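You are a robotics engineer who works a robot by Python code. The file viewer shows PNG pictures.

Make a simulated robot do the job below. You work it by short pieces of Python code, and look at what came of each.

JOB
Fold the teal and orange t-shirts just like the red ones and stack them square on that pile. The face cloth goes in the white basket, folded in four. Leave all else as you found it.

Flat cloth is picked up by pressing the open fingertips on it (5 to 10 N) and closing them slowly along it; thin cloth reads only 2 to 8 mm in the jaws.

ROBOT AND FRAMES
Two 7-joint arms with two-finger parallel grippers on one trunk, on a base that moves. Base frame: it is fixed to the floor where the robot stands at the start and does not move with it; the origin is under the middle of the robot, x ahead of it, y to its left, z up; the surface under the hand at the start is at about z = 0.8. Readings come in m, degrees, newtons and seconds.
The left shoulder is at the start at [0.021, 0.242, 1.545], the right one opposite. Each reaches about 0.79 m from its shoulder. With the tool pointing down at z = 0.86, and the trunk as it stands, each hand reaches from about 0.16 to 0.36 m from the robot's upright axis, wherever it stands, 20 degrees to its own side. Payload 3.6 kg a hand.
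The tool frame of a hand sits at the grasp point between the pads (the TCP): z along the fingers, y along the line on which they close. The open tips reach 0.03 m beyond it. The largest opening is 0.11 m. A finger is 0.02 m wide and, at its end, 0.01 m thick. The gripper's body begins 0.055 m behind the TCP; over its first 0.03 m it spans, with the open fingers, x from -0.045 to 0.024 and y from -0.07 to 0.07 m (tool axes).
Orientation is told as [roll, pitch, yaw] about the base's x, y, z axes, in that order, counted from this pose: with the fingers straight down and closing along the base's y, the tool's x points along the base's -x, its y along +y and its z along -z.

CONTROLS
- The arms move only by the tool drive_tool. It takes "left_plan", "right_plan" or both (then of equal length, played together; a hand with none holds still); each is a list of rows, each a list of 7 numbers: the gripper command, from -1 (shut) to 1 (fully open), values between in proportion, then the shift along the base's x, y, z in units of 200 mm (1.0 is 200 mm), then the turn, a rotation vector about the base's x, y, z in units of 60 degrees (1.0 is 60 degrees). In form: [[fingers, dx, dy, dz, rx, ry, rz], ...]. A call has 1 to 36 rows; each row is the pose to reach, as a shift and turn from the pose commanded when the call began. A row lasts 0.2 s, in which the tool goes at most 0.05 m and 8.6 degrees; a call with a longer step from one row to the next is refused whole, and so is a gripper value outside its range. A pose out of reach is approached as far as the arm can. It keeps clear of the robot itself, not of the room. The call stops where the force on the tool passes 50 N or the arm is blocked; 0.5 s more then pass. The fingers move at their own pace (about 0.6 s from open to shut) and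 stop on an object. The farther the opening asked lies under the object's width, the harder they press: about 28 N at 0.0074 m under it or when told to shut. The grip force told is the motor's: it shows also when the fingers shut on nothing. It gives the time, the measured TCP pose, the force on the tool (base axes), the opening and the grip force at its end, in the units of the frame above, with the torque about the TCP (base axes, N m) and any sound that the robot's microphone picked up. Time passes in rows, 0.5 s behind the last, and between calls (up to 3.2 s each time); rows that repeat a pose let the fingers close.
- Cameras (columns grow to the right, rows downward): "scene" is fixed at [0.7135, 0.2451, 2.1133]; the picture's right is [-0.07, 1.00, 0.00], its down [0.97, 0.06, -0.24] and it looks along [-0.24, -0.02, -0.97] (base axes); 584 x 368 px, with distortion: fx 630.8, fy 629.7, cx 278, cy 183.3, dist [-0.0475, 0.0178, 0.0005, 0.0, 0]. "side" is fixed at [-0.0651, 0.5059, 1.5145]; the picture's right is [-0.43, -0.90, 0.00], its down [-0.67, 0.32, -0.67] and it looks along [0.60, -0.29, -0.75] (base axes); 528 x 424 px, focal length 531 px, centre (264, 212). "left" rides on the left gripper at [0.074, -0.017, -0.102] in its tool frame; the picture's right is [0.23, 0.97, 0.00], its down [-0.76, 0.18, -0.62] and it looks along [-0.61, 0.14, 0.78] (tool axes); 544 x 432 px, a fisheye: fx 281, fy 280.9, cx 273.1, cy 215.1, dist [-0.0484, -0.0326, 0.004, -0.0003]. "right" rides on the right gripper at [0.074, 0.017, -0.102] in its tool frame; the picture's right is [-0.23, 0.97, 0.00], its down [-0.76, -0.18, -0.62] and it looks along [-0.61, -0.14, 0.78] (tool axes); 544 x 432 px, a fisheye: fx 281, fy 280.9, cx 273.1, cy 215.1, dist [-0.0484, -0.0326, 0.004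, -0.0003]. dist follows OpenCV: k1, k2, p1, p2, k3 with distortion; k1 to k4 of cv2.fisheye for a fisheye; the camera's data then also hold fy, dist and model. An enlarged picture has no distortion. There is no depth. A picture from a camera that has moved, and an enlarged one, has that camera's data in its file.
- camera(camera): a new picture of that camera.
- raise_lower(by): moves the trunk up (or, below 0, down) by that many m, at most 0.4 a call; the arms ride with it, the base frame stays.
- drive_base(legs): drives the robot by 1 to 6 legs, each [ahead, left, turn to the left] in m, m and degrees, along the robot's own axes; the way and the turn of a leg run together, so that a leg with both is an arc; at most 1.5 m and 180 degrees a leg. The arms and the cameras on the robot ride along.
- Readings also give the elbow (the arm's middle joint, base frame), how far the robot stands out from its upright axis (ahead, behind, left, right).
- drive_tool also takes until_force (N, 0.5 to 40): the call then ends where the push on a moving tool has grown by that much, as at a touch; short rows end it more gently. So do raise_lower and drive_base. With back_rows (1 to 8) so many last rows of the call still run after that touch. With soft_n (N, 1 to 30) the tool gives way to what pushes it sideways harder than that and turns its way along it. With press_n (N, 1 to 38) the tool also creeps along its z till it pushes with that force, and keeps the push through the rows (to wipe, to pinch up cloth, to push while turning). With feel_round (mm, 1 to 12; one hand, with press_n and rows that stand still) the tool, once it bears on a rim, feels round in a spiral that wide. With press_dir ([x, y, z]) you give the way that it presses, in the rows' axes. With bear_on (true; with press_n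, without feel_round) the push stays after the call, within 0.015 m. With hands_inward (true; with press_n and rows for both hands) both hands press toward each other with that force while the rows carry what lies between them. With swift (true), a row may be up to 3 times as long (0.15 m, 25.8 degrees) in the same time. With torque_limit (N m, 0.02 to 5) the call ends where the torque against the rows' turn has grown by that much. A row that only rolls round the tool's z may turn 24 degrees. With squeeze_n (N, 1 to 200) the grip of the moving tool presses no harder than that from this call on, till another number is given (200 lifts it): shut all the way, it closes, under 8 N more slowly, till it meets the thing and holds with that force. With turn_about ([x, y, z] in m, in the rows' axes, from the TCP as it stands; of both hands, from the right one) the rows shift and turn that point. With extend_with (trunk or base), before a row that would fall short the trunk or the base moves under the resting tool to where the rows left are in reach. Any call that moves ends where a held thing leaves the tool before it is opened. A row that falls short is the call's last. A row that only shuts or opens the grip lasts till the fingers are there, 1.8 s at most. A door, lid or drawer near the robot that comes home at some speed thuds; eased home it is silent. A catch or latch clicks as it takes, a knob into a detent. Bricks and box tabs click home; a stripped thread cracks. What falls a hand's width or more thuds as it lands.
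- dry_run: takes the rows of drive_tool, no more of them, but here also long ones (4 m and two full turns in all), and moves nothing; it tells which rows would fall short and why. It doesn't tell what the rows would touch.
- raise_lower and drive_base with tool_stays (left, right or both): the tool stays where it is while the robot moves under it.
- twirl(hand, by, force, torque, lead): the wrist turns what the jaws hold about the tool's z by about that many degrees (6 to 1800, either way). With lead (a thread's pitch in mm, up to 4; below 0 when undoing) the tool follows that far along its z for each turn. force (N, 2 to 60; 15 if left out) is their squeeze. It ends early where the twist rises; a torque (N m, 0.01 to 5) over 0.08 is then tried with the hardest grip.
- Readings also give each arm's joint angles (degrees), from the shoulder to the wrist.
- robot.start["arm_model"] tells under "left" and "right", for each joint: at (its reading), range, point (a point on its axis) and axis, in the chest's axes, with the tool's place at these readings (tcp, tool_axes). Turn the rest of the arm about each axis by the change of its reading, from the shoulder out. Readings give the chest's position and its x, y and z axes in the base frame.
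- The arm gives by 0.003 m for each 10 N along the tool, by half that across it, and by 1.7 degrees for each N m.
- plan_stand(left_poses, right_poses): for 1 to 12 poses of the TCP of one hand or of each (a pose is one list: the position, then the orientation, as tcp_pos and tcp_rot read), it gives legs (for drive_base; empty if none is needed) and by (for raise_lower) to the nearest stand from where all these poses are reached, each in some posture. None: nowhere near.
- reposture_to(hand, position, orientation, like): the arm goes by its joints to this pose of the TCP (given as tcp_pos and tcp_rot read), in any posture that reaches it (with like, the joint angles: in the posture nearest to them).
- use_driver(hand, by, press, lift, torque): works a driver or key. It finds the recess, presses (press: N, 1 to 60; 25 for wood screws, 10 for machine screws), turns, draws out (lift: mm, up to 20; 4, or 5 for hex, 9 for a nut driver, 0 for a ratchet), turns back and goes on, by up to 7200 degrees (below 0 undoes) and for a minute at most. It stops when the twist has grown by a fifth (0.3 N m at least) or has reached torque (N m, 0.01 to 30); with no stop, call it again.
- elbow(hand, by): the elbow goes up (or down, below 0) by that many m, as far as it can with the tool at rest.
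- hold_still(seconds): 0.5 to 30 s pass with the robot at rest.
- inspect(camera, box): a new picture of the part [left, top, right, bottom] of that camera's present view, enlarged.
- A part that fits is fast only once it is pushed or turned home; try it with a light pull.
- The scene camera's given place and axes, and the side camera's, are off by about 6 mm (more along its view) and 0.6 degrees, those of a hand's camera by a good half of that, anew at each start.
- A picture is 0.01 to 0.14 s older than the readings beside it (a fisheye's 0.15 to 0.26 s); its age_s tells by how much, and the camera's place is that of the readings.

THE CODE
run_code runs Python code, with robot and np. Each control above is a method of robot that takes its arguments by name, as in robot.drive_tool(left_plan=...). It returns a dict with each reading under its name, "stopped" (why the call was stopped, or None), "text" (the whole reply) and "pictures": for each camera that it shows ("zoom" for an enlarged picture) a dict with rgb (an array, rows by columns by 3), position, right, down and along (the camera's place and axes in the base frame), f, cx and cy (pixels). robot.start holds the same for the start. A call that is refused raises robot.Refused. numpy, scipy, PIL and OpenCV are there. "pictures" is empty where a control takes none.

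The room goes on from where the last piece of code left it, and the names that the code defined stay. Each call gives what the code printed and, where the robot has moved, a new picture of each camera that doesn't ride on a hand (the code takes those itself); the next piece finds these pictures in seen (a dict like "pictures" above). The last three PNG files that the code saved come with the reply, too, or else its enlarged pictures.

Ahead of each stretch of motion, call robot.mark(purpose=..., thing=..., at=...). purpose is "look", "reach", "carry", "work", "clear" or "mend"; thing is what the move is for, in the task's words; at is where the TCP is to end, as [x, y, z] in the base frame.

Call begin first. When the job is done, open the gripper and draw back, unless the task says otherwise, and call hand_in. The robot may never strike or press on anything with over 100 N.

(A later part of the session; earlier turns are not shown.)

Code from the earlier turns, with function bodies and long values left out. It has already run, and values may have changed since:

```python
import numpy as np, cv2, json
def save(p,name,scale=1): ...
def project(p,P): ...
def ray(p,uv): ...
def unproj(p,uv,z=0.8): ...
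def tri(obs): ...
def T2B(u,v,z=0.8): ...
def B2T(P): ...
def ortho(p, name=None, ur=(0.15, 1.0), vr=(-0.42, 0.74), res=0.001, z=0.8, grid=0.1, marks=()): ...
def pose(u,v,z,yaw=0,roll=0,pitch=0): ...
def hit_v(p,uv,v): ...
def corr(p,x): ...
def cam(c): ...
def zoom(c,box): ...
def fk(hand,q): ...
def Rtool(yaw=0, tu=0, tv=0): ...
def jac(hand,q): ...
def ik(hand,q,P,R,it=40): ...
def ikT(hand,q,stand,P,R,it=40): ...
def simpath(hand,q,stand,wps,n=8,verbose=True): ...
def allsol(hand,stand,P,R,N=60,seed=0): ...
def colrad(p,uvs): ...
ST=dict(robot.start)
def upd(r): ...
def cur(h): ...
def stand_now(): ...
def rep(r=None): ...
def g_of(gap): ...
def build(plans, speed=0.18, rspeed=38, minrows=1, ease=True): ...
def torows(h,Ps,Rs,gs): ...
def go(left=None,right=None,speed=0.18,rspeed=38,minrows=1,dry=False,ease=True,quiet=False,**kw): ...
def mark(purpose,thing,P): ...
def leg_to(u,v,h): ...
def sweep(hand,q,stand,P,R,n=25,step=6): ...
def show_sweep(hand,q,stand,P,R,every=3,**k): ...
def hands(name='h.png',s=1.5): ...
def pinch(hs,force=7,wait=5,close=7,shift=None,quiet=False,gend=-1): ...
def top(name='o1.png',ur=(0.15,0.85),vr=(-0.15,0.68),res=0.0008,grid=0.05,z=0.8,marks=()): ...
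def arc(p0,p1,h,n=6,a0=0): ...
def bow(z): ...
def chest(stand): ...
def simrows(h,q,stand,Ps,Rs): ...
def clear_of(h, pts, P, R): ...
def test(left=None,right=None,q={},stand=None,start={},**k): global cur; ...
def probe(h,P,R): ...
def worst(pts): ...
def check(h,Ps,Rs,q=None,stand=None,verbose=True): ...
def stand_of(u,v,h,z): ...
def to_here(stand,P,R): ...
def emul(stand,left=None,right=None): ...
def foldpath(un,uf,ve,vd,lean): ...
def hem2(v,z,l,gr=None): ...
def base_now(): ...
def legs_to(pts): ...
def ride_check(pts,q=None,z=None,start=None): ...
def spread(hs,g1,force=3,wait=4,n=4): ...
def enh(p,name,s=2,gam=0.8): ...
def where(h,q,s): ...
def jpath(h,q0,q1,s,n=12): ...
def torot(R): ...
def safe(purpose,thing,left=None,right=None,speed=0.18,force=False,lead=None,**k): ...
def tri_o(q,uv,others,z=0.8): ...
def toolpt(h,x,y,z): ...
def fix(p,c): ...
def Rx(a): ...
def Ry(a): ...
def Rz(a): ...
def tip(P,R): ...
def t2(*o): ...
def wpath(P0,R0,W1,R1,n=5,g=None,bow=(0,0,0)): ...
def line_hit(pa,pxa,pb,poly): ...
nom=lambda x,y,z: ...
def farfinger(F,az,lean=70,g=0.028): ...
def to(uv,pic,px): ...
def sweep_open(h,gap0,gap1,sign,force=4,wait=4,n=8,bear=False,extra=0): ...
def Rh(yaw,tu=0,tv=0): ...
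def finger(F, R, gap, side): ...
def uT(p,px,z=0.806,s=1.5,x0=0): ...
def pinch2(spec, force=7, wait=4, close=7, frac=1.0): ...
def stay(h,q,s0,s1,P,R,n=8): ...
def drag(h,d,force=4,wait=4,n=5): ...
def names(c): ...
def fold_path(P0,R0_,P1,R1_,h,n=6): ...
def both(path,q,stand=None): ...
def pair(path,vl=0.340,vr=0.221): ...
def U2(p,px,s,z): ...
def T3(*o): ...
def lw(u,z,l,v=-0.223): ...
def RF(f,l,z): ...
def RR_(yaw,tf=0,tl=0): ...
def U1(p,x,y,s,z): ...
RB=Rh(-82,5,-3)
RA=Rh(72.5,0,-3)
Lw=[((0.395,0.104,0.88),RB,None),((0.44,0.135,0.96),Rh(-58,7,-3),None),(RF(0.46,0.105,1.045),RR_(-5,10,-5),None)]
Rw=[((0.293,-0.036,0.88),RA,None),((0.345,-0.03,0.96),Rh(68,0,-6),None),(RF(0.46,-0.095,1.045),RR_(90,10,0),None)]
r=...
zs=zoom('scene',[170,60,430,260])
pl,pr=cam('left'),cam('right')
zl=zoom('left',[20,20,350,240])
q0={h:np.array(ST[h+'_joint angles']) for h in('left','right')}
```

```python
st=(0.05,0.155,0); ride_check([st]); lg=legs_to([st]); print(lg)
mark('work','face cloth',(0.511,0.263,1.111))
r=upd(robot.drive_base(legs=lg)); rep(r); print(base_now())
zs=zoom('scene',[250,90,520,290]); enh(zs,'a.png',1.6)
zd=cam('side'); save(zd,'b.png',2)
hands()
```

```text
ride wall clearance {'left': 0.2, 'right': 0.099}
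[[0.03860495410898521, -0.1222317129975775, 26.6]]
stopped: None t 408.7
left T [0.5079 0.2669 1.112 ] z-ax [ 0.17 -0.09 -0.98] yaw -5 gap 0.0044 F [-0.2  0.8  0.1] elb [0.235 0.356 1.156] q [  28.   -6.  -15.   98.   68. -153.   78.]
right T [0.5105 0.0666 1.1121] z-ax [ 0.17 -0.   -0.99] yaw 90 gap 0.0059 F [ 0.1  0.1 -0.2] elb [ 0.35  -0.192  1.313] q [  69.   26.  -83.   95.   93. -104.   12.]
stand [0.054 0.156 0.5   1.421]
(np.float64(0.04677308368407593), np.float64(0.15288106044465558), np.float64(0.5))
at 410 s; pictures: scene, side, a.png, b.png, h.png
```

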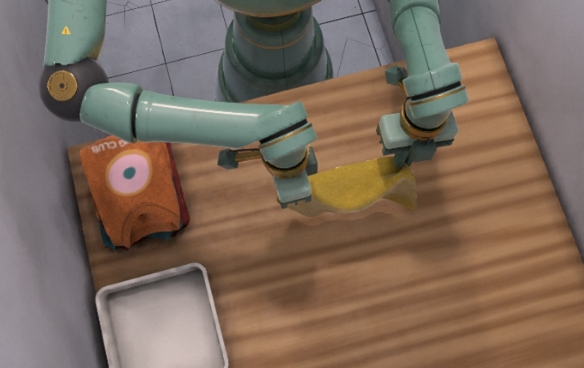

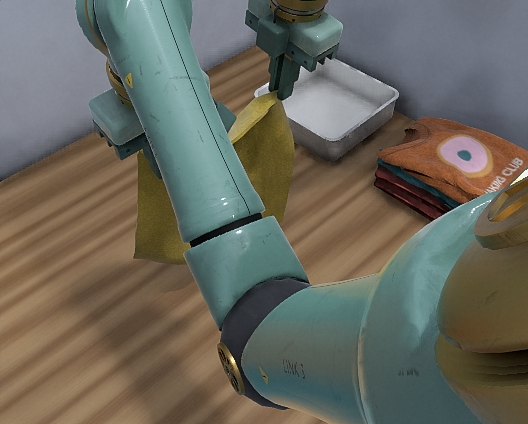

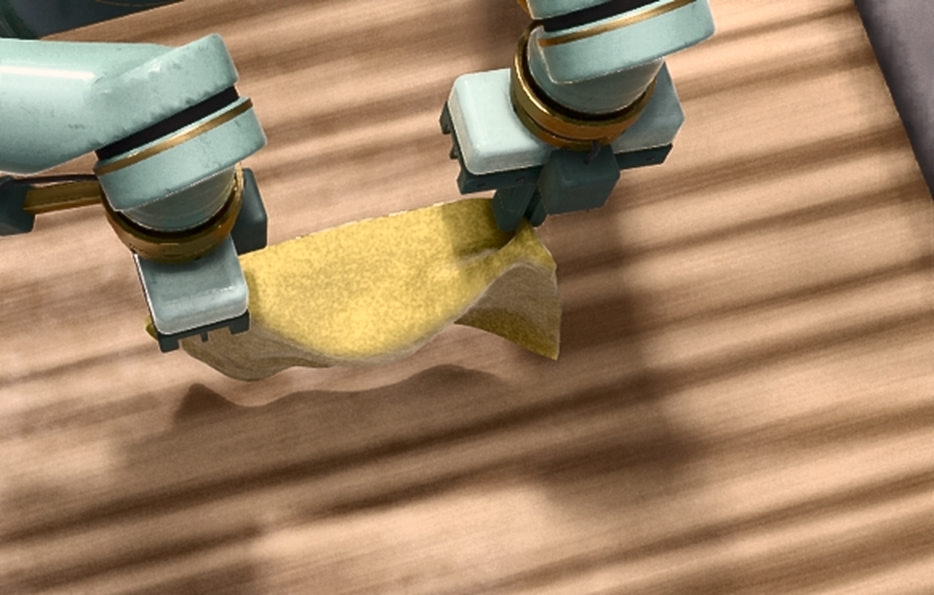

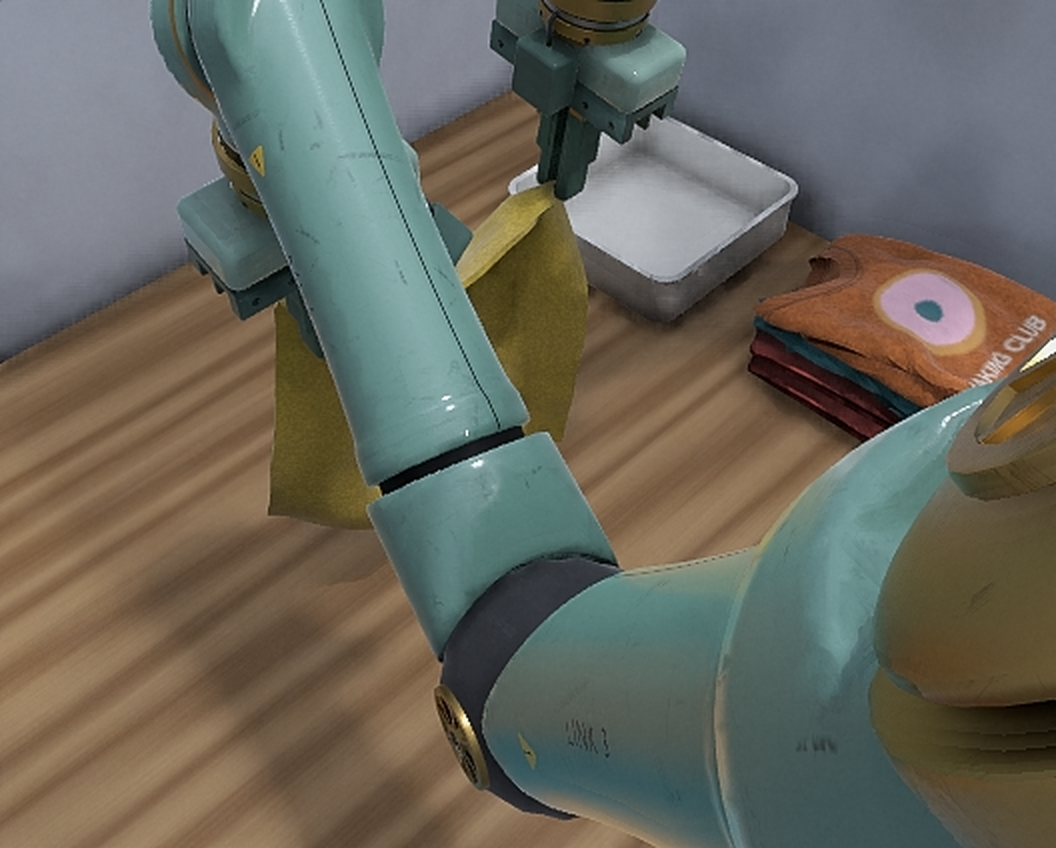

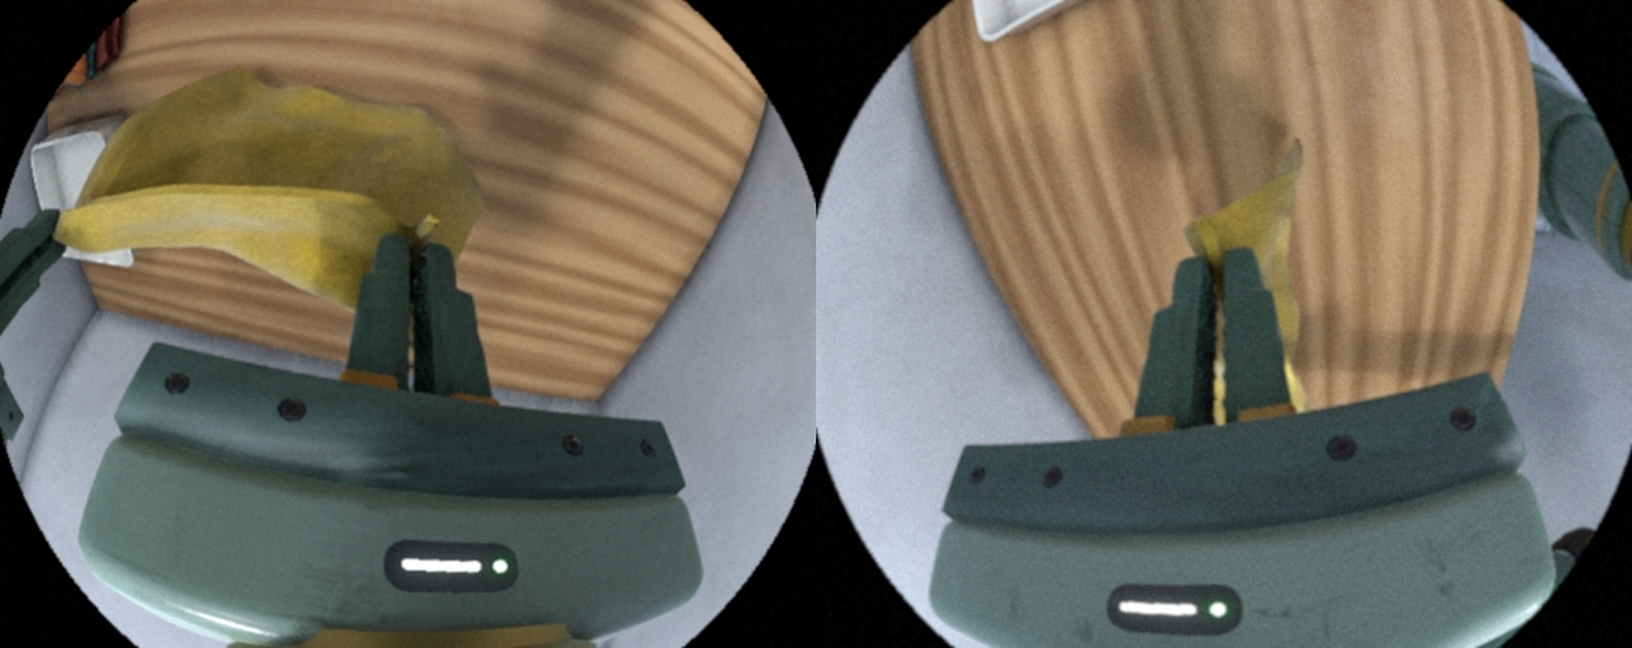

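```python
print('C',T3((zd,270,515,2),(zs,558,358,1.6)))
vl,vr=0.268,0.060
def fc(path,dl=-0.006):
    return [(*tip((u+dl,vl,z),Rtool(-6,l,-6)),None) for u,z,l in path],[(*tip((u,vr,z),Rtool(90,l,0)),None) for u,z,l in path]
L,R=fc([(0.525,1.05,14),(0.515,1.018,17),(0.475,1.0,20),(0.42,0.975,23),(0.375,0.945,25),(0.35,0.928,25)])
r=safe('work','face cloth',left=L,right=R,speed=0.11)
top('t.png',(0.25,0.65),(-0.05,0.4),res=0.0005,grid=0.02)
hands()
```

```text
C (array([0.576, 0.308, 0.894]), array([0.0019, 0.0019]))
left OK err 0.000 mg [ 57.  20. 107.  26.  99.  20.  98.] wall 0.086 elb 0.081 worst 0.002 low 0.990 q [ -9.  20. -40. 118.  21. -89.  65.] elb [0.041 0.489 1.122]
right OK err 0.000 mg [102.  49.  48.  29.  74.  62. 135.] wall 0.074 elb 0.069 worst 0.067 low 0.975 q [ 41.  31. -99. 115.  40. -99.  37.] elb [ 0.253 -0.22   1.2  ]
12 rows; every row is in reach
12 rows
stopped: None t 413.1
left T [0.331 0.27  0.955] z-ax [ 0.42 -0.1  -0.9 ] yaw -7 gap 0.0044 F [ 0.1 -0.6  0.4] elb [0.039 0.487 1.122] q [ -9.  20. -40. 118.  21. -89.  65.]
right T [0.337  0.0601 0.9552] z-ax [ 0.42 -0.   -0.91] yaw 90 gap 0.0059 F [ 0.1  1.  -0.2] elb [ 0.249 -0.22   1.198] q [ 40.  31. -98. 114.  40. -99.  36.]
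stand [0.054 0.156 0.4   1.421]
at 413 s; pictures: scene, side, t.png, h.png
```

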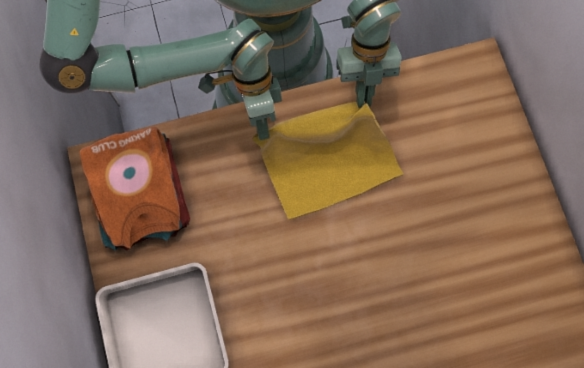

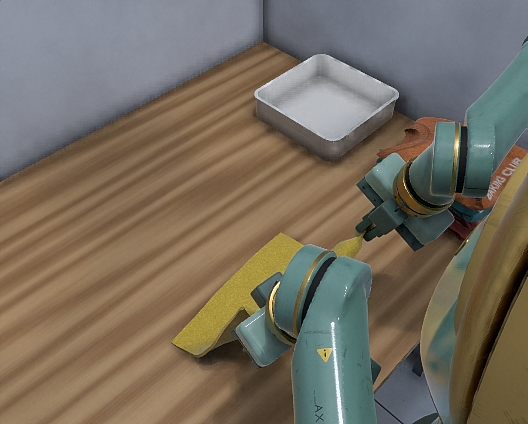

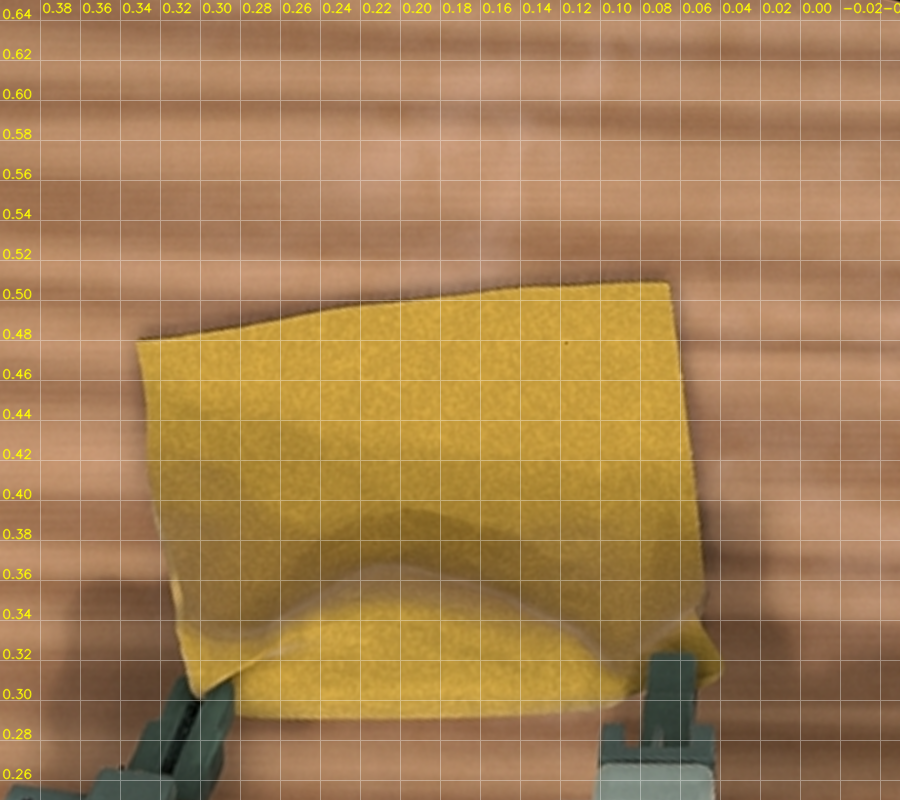

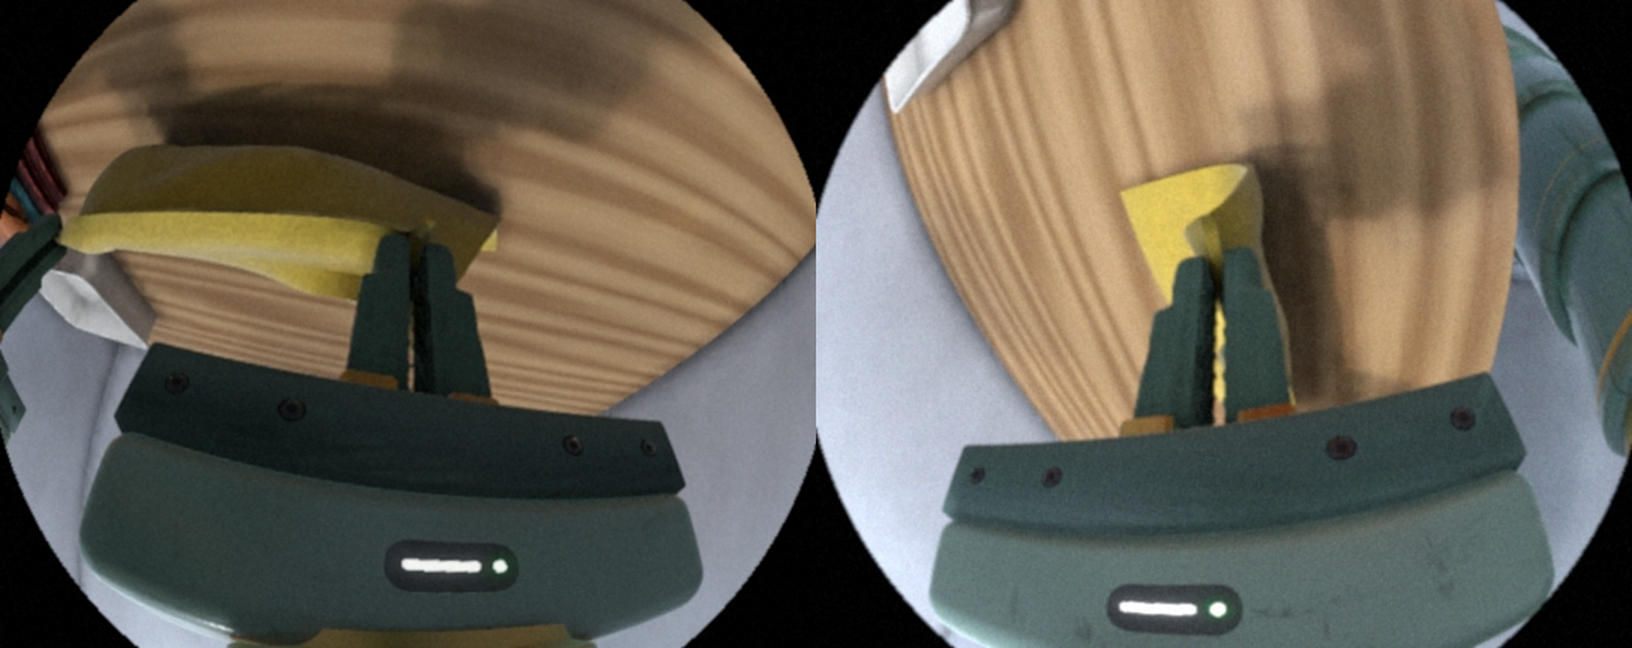

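```python
pr=cam('right'); print('D',uT(pr,(1121,192),0.803,s=1.5,x0=816))
def tl(u,v,z,l,y=0): return (*tip((u,v,z),Rtool(y,l,-6)),None)
def tr(u,v,z,l,y=96): return (*tip((u,v,z),Rtool(y,l,0)),None)
L=[tl(0.372,0.279,0.908,16,-3),tl(0.405,0.288,0.876,7,0),tl(0.422,0.292,0.842,1,1)]
R=[tr(0.392,0.068,0.906,16,93),tr(0.432,0.075,0.874,7),tr(0.452,0.078,0.84,1)]
r=safe('work','face cloth',left=L,right=R,speed=0.09)
top('t.png',(0.25,0.6),(-0.02,0.4),res=0.0005,grid=0.02,z=0.805)
pl,pr=hands()
save(zoom('side',[140,190,380,400]),'s.png',1.8)
```

```text
D [0.503  0.0721 0.803 ]
left OK err 0.000 mg [ 58.  33. 108.  28. 116.  66. 107.] wall 0.091 elb 0.086 worst 0.003 low 0.919 q [ 14.  10. -31.  77.  48. -95.  56.] elb [0.163 0.436 1.123]
right OK err 0.000 mg [107.  36.  50.  32.  89.  67. 138.] wall 0.078 elb 0.073 worst 0.071 low 0.924 q [ 49.  13. -93.  62.  75. -72. -16.] elb [ 0.304 -0.123  1.209]
9 rows; every row is in reach
9 rows
stopped: None t 415.5
left T [0.4227 0.2941 0.8735] z-ax [ 0.02 -0.12 -0.99] yaw 1 gap 0.0044 F [ 0.5 -3.1  0.3] elb [0.162 0.436 1.123] q [ 13.  10. -30.  77.  49. -95.  55.]
right T [0.4512 0.079  0.871 ] z-ax [ 0.02  0.01 -1.  ] yaw 96 gap 0.0058 F [-0.5  3.8  0.2] elb [ 0.302 -0.125  1.209] q [ 49.  13. -93.  63.  75. -72. -16.]
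stand [0.054 0.156 0.4   1.421]
at 415 s; pictures: scene, side, t.png, h.png, s.png
```

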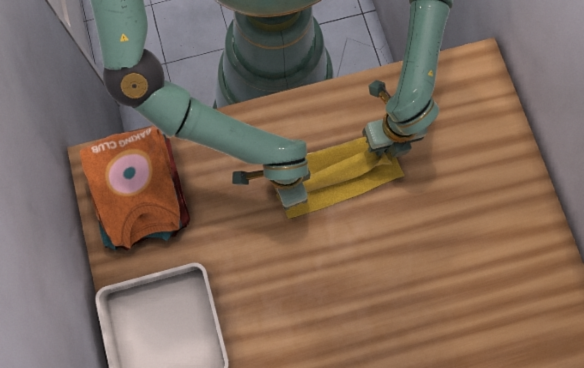

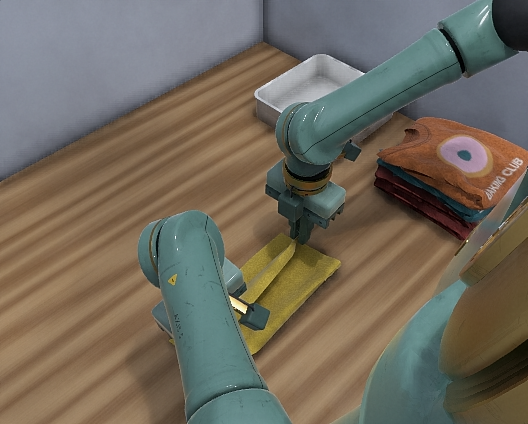

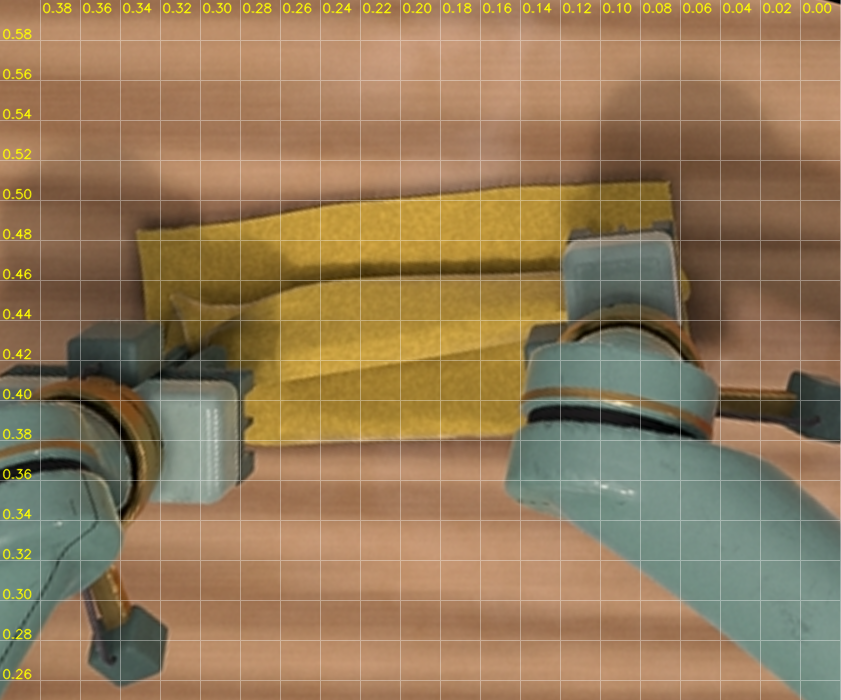

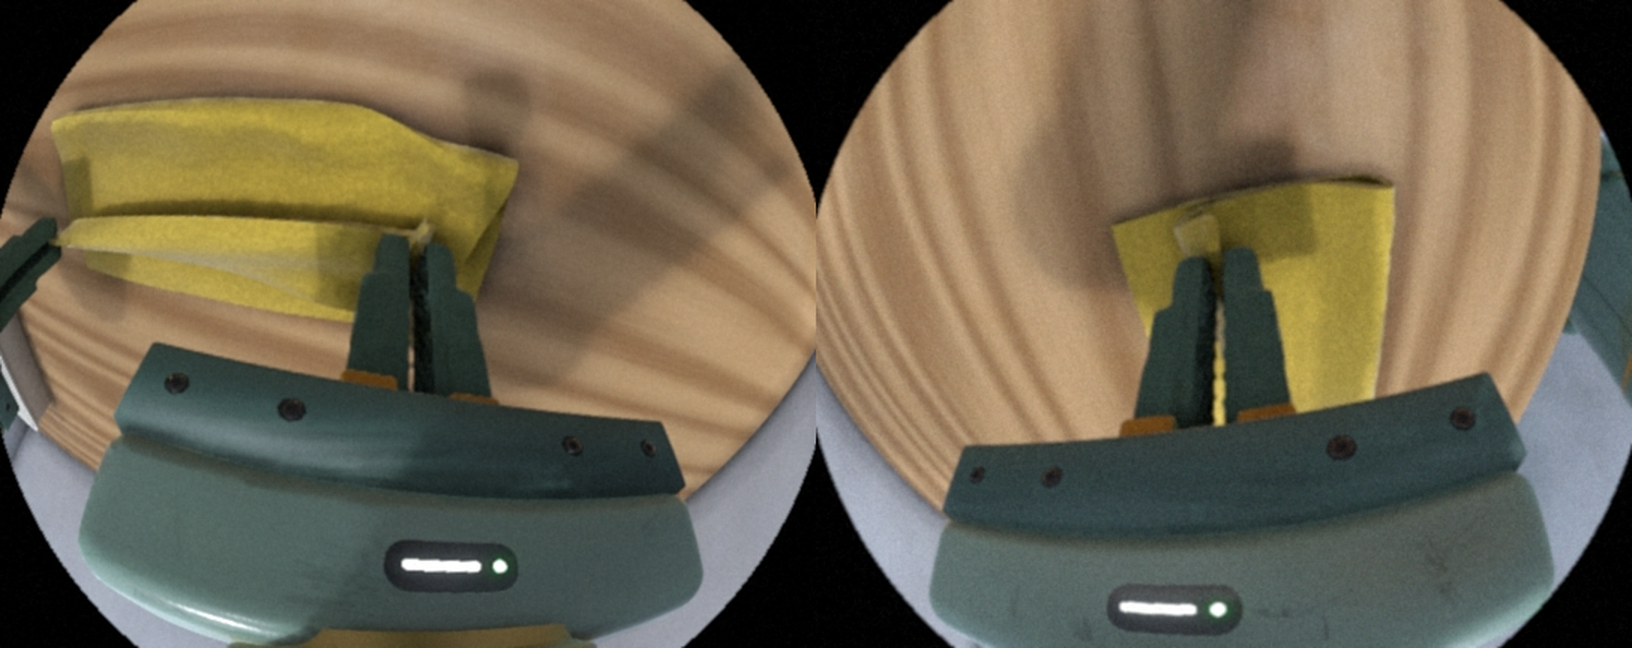

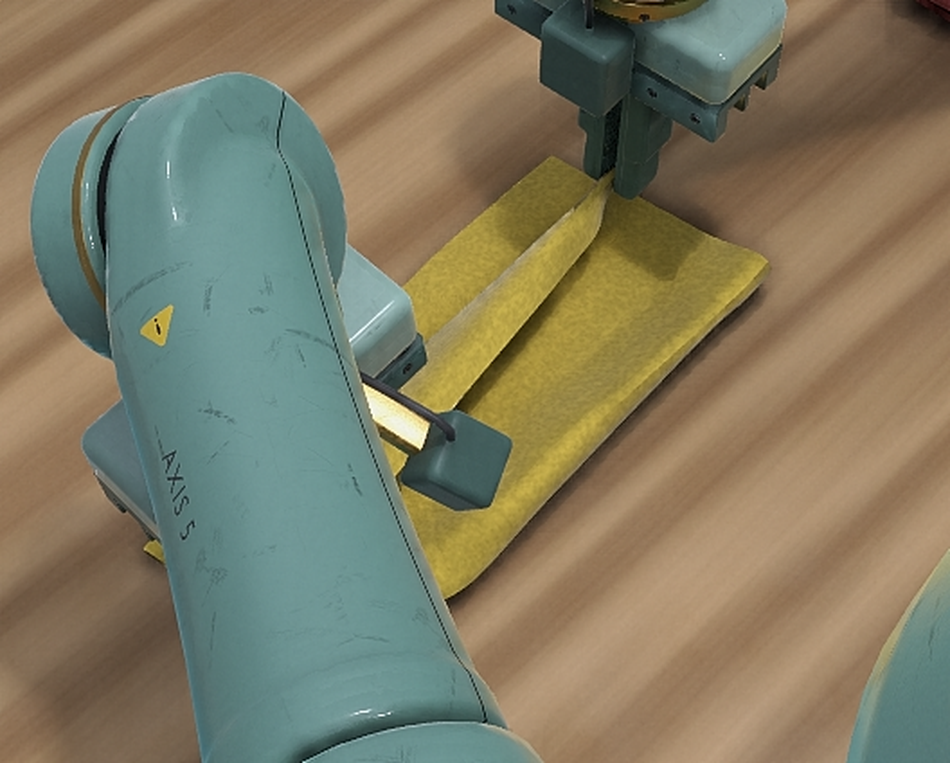

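```python
for px in [(52,122),(200,100),(357,105),(430,135),(518,160)]: print('fold',uT(pl,px,0.812,s=1.5,x0=0))
print('R: fold',uT(pr,(1394,187),0.81,s=1.5,x0=816),'D',uT(pr,(1113,227),0.803,s=1.5,x0=816))
print('AB edge mid',line_hit if False else '')
s0=stand_now(); q0={h:np.array(ST[h+'_joint angles']) for h in('left','right')}
for zt in (1.32,1.29):
    s1=stand_of(*base_now(),zt)
    q1={h:stay(h,q0[h],s0,s1,*cur(h)) for h in q0}
    print(zt,{h:(q1[h].round(0),where(h,q1[h],s1)[2][3].round(3)) for h in q1})
    L=[tl(0.395,0.288,0.872,0,1),tl(0.378,0.286,0.872,-8,1),tl(0.40,0.287,0.86,-25,2),tl(0.415,0.288,0.85,-35,3)]
    R=[tr(0.425,0.077,0.868,0),tr(0.405,0.075,0.87,-4),tr(0.432,0.078,0.855,-15),tr(0.45,0.08,0.838,-22)]
    test(L,R,q=q1,stand=s1)
```

```text
fold [0.3938 0.0416 0.812 ]
fold [0.3851 0.1802 0.812 ]
fold [0.3788 0.2543 0.812 ]
fold [0.3841 0.2851 0.812 ]
fold [0.3833 0.3211 0.812 ]
R: fold [0.3777 0.0614 0.81  ] D [0.5009 0.0714 0.803 ]
AB edge mid 
1.32 {'left': (array([  12.,   10.,  -24.,  101.,   63., -126.,   72.]), array([0.16 , 0.435, 1.017])), 'right': (array([ 59.,  22., -92.,  89.,  83., -89.,   2.]), array([ 0.338, -0.176,  1.147]))}
left BAD err 0.000 mg [ 75.  28. 117.  34.  52.   2.  65.] wall 0.143 elb 0.138 worst -0.001 low 0.888 q [  35.    5.  -30.   62.  112. -162.  103.] elb [0.273 0.411 1.066]
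right OK err 0.000 mg [108.  34.  54.  45.  51.  63. 157.] wall 0.102 elb 0.097 worst 0.097 low 0.890 q [  61.   11.  -88.   61.  113. -101.  -15.] elb [ 0.354 -0.12   1.15 ]
1.29 {'left': (array([  13.,    8.,  -22.,  107.,   69., -137.,   79.]), array([0.164, 0.429, 0.985])), 'right': (array([ 63.,  24., -91.,  95.,  86., -94.,   7.]), array([ 0.349, -0.186,  1.13 ]))}
left BAD err 0.000 mg [ 76.  29. 107.  29.  36.   2.  55.] wall 0.105 elb 0.100 worst -0.008 low 0.888 q [  39.   12.  -40.   70.  128. -162.  113.] elb [0.286 0.445 1.046]
right OK err 0.000 mg [105.  38.  55.  40.  48.  60. 157.] wall 0.095 elb 0.090 worst 0.090 low 0.890 q [  64.   15.  -89.   69.  116. -104.   -9.] elb [ 0.365 -0.138  1.134]
at 415 s; pictures: none, as the robot has not moved
```

```python
L=[tl(0.395,0.286,0.872,-3,2),tl(0.36,0.279,0.885,-8,4),tl(0.345,0.276,0.874,-12,5)]
R=[tr(0.435,0.079,0.866,0),tr(0.412,0.077,0.882,0),tr(0.405,0.076,0.876,-1)]
r=safe('mend','face cloth',left=L,right=R,speed=0.08)
top('t.png',(0.25,0.6),(-0.02,0.4),res=0.0005,grid=0.02,z=0.805)
pl,pr=hands()
ortho(pl,'ol.png',ur=(0.28,0.52),vr=(0.02,0.36),res=0.0004,z=0.811,grid=0.02)
```

```text
left OK err 0.000 mg [ 73.  29. 117.  53. 103.  41.  98.] wall 0.139 elb 0.134 worst 0.034 low 0.928 q [   7.    6.  -26.   88.   61. -123.   74.] elb [0.129 0.419 1.113]
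right OK err 0.000 mg [115.  37.  53.  62.  87.  82. 158.] wall 0.131 elb 0.126 worst 0.125 low 0.931 q [ 50.  20. -94.  82.  76. -81.  -2.] elb [ 0.302 -0.163  1.219]
6 rows; every row is in reach
6 rows
stopped: None t 417.2
left T [0.3505 0.2799 0.9019] z-ax [-0.21 -0.1  -0.97] yaw 6 gap 0.0044 F [ 1.  -1.4  0.4] elb [0.131 0.424 1.113] q [   7.    7.  -27.   88.   62. -123.   75.]
right T [0.4054 0.0752 0.9052] z-ax [-0.01 -0.   -1.  ] yaw 96 gap 0.0058 F [-0.5  2.3  0. ] elb [ 0.301 -0.164  1.218] q [ 50.  20. -94.  82.  76. -82.  -2.]
stand [0.054 0.156 0.4   1.42 ]
at 417 s; pictures: scene, side, t.png, h.png, ol.png
```

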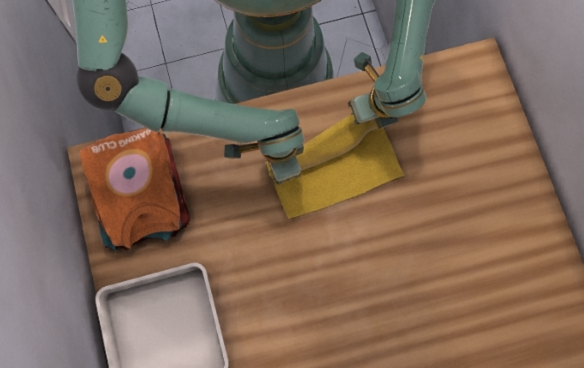

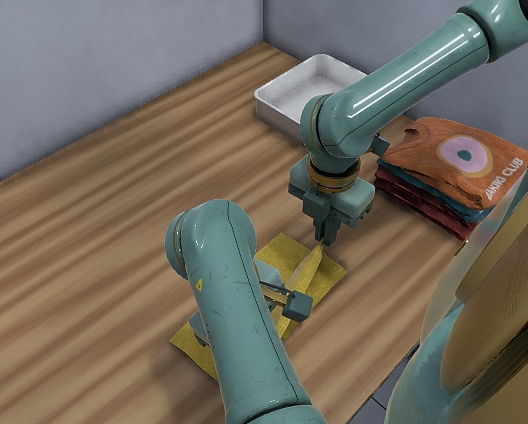

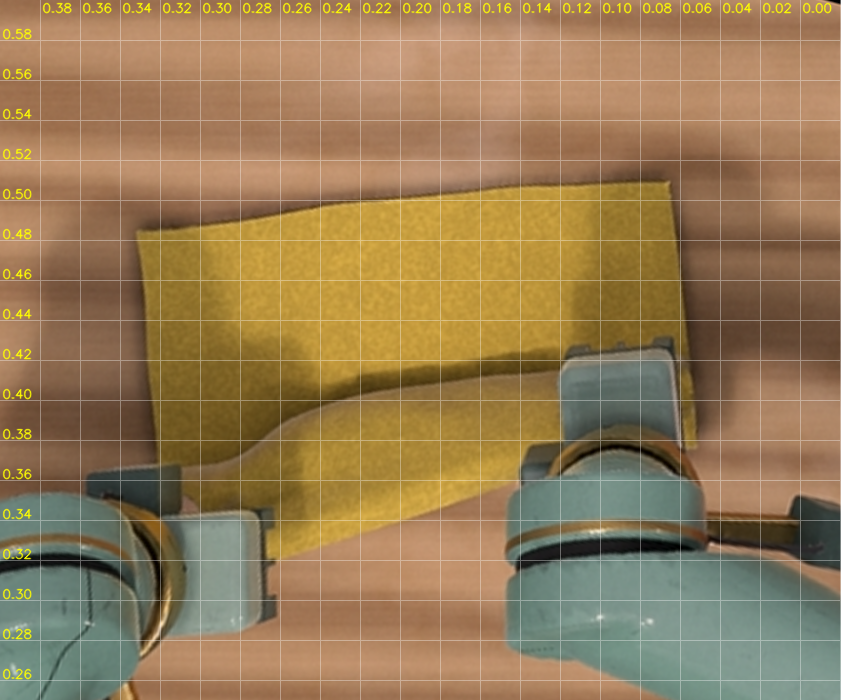

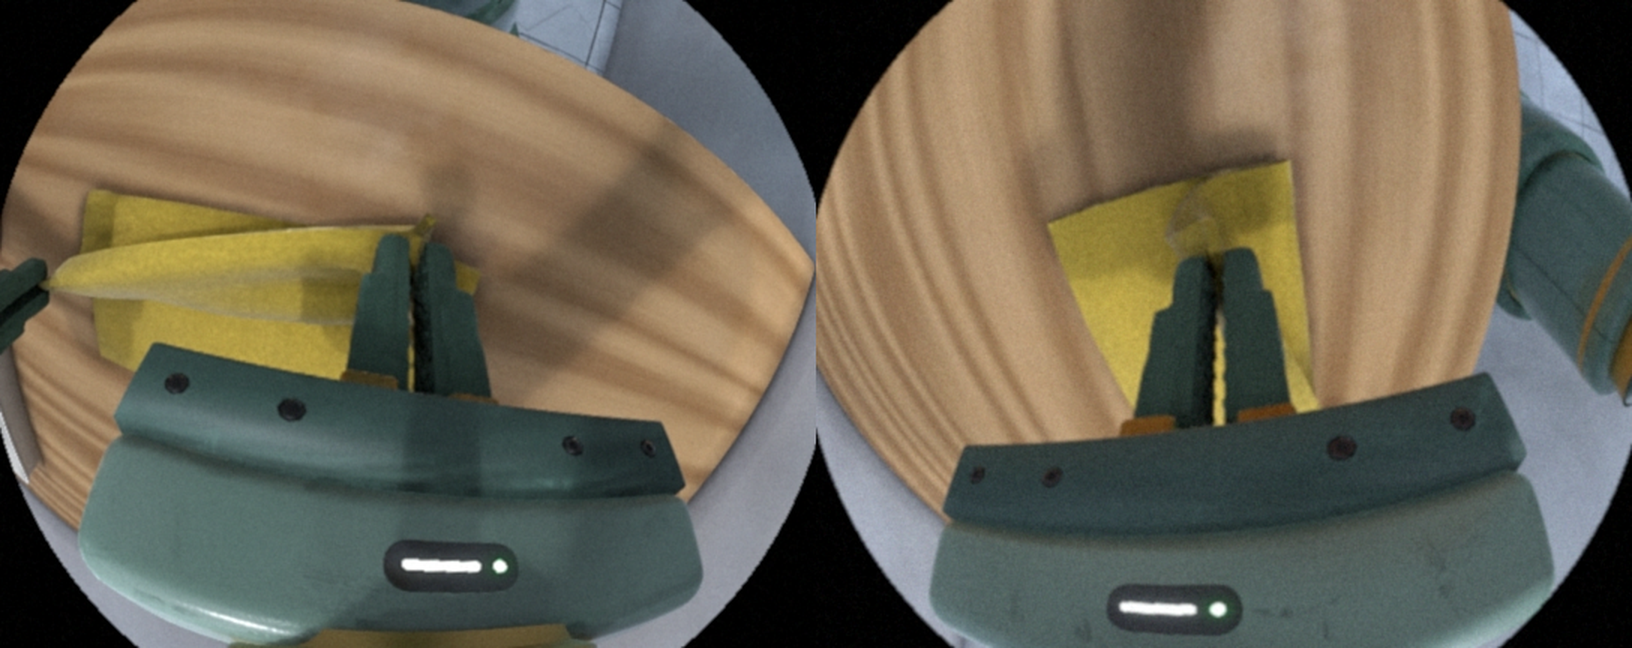

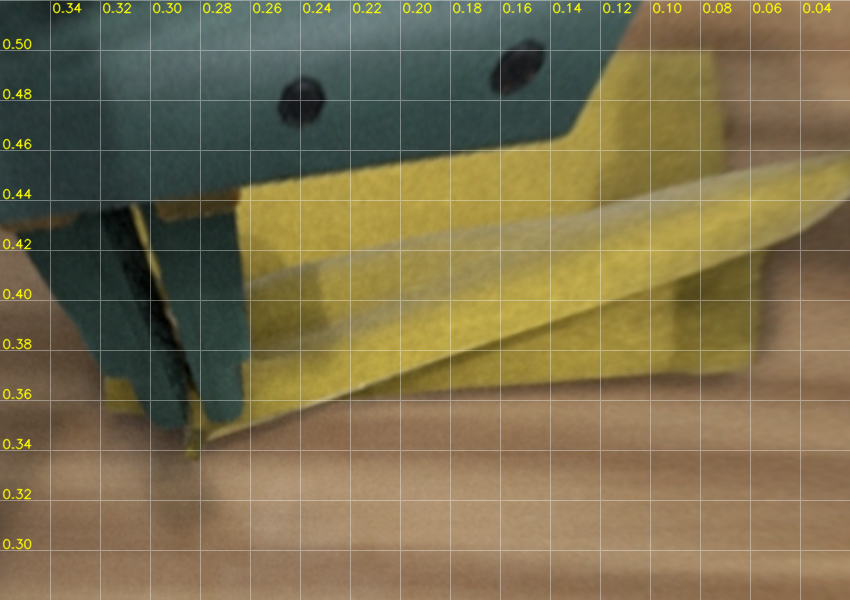

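```python
L=[tl(0.366,0.277,0.864,-22,5),tl(0.38,0.277,0.848,-30,5)]
R=[tr(0.428,0.077,0.862,-3),tr(0.444,0.078,0.838,-4)]
r=safe('work','face cloth',left=L,right=R,speed=0.07)
top('t.png',(0.25,0.6),(-0.02,0.4),res=0.0005,grid=0.02,z=0.805)
pl,pr=hands()
ortho(pl,'ol.png',ur=(0.28,0.52),vr=(0.02,0.36),res=0.0004,z=0.811,grid=0.02)
```

```text
left OK err 0.000 mg [ 76.  22. 120.  44.  95.  37.  97.] wall 0.158 elb 0.153 worst 0.050 low 0.894 q [  28.   -1.  -25.   46.   68. -122.   65.] elb [0.238 0.381 1.155]
right OK err 0.000 mg [115.  34.  53.  56.  83.  83. 152.] wall 0.136 elb 0.131 worst 0.131 low 0.918 q [ 49.  11. -91.  58.  81. -75. -20.] elb [ 0.304 -0.115  1.208]
5 rows; every row is in reach
5 rows
stopped: None t 418.7
left T [0.3947 0.2797 0.8741] z-ax [-0.49 -0.1  -0.86] yaw 6 gap 0.0044 F [ 1.1 -1.6  0.7] elb [0.235 0.382 1.153] q [  28.   -1.  -25.   47.   68. -122.   65.]
right T [0.4467 0.0772 0.8679] z-ax [-0.07 -0.   -1.  ] yaw 96 gap 0.0058 F [-0.9  2.5 -0.1] elb [ 0.303 -0.114  1.208] q [ 48.  11. -91.  58.  81. -76. -20.]
stand [0.054 0.155 0.4   1.42 ]
at 419 s; pictures: scene, side, t.png, h.png, ol.png
```

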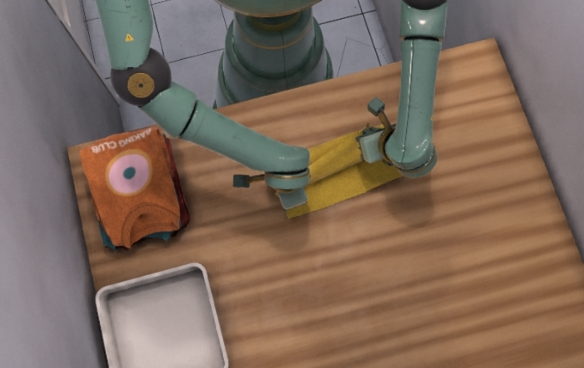

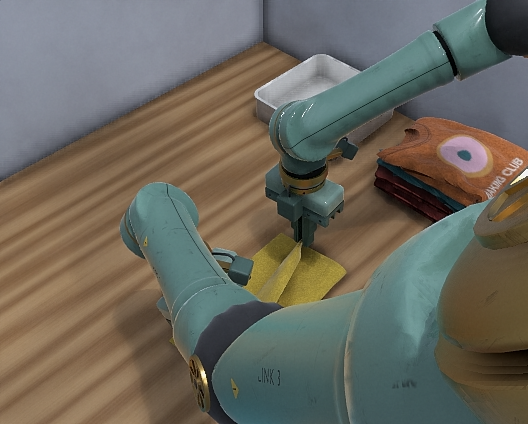

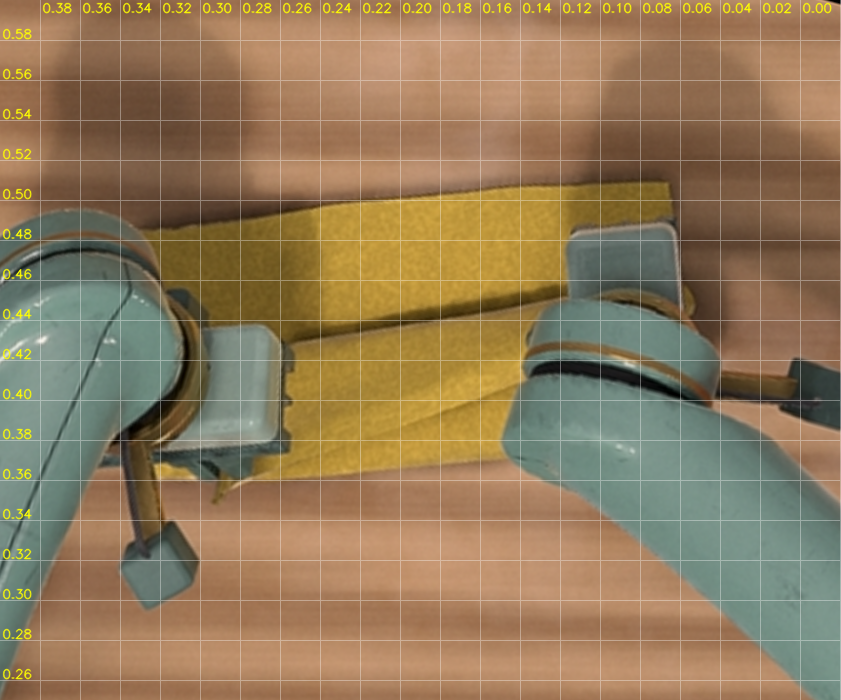

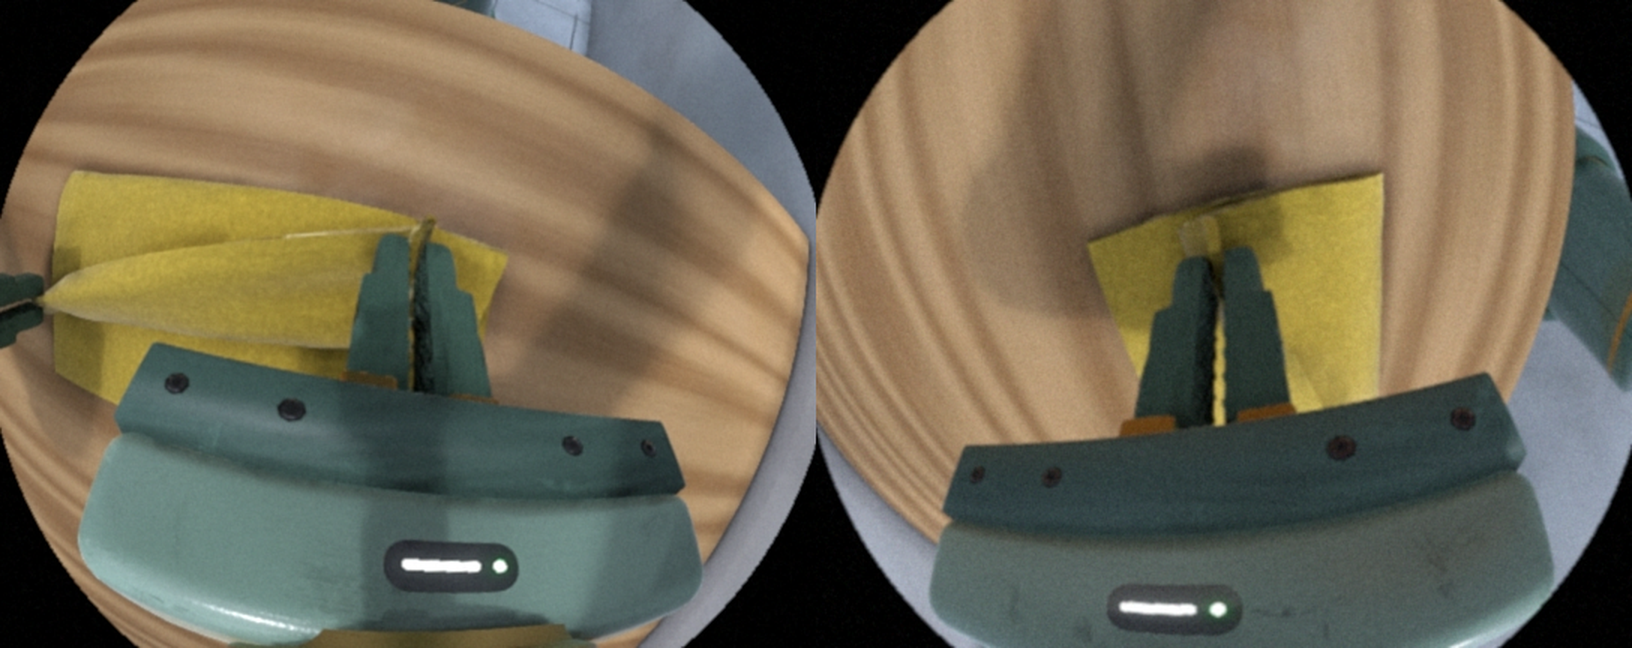

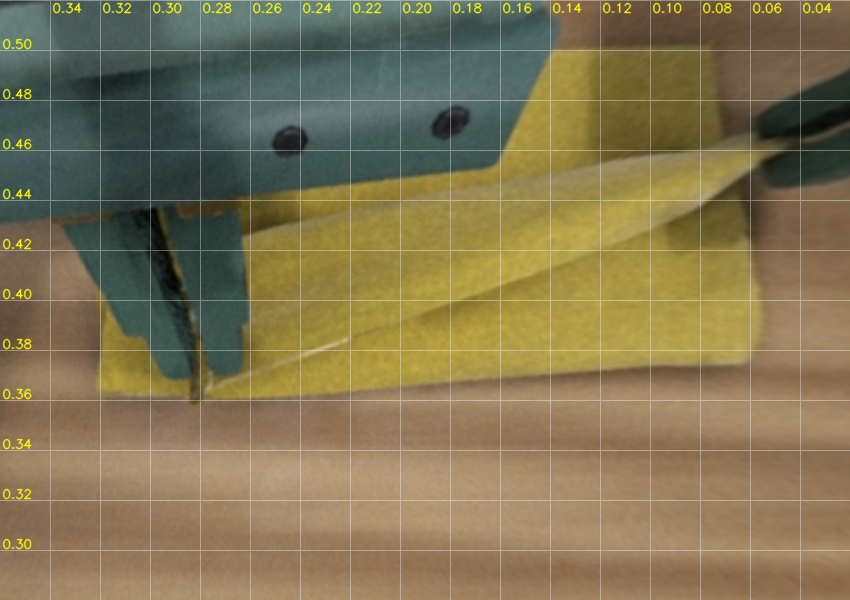

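```python
Pl,Rl=cur('left');Pr,Rr=cur('right')
L=[(Pl+[0.001,0.001,0],None,g_of(0.016)),(Pl+[0.004,0.003,0.0],None,g_of(0.035))]
R=[(Pr+[0.005,0,-0.002],None,g_of(0.016)),(tip((0.464,0.08,0.832),Rtool(96,3,0))[0],Rtool(96,3,0),g_of(0.035))]
r=safe('clear','face cloth',left=L,right=R,speed=0.035)
top('t.png',(0.25,0.6),(-0.02,0.4),res=0.0005,grid=0.02,z=0.805)
pl,pr=hands()
ortho(pl,'ol.png',ur=(0.28,0.52),vr=(0.02,0.36),res=0.0004,z=0.811,grid=0.02)
```

```text
left OK err 0.000 mg [ 94.  22. 122.  44.  96.  42. 107.] wall 0.193 elb 0.188 worst 0.133 low 0.895 q [  29.   -1.  -25.   46.   68. -121.   64.] elb [0.24  0.382 1.156]
right OK err 0.000 mg [114.  33.  55.  54.  83.  89. 151.] wall 0.181 elb 0.176 worst 0.176 low 0.913 q [ 48.  11. -92.  58.  72. -70. -17.] elb [ 0.303 -0.114  1.206]
3 rows; every row is in reach
3 rows
stopped: None t 419.7
left T [0.399  0.2836 0.8734] z-ax [-0.49 -0.1  -0.86] yaw 6 gap 0.0354 F [0.2 1.  0.5] elb [0.241 0.382 1.156] q [  29.   -1.  -25.   46.   68. -121.   64.]
right T [0.4623 0.0798 0.8613] z-ax [ 0.05  0.   -1.  ] yaw 96 gap 0.0348 F [-0.2 -0.2  0. ] elb [ 0.301 -0.113  1.206] q [ 48.  11. -92.  58.  72. -70. -18.]
stand [0.054 0.156 0.4   1.42 ]
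at 420 s; pictures: scene, side, t.png, h.png, ol.png
```

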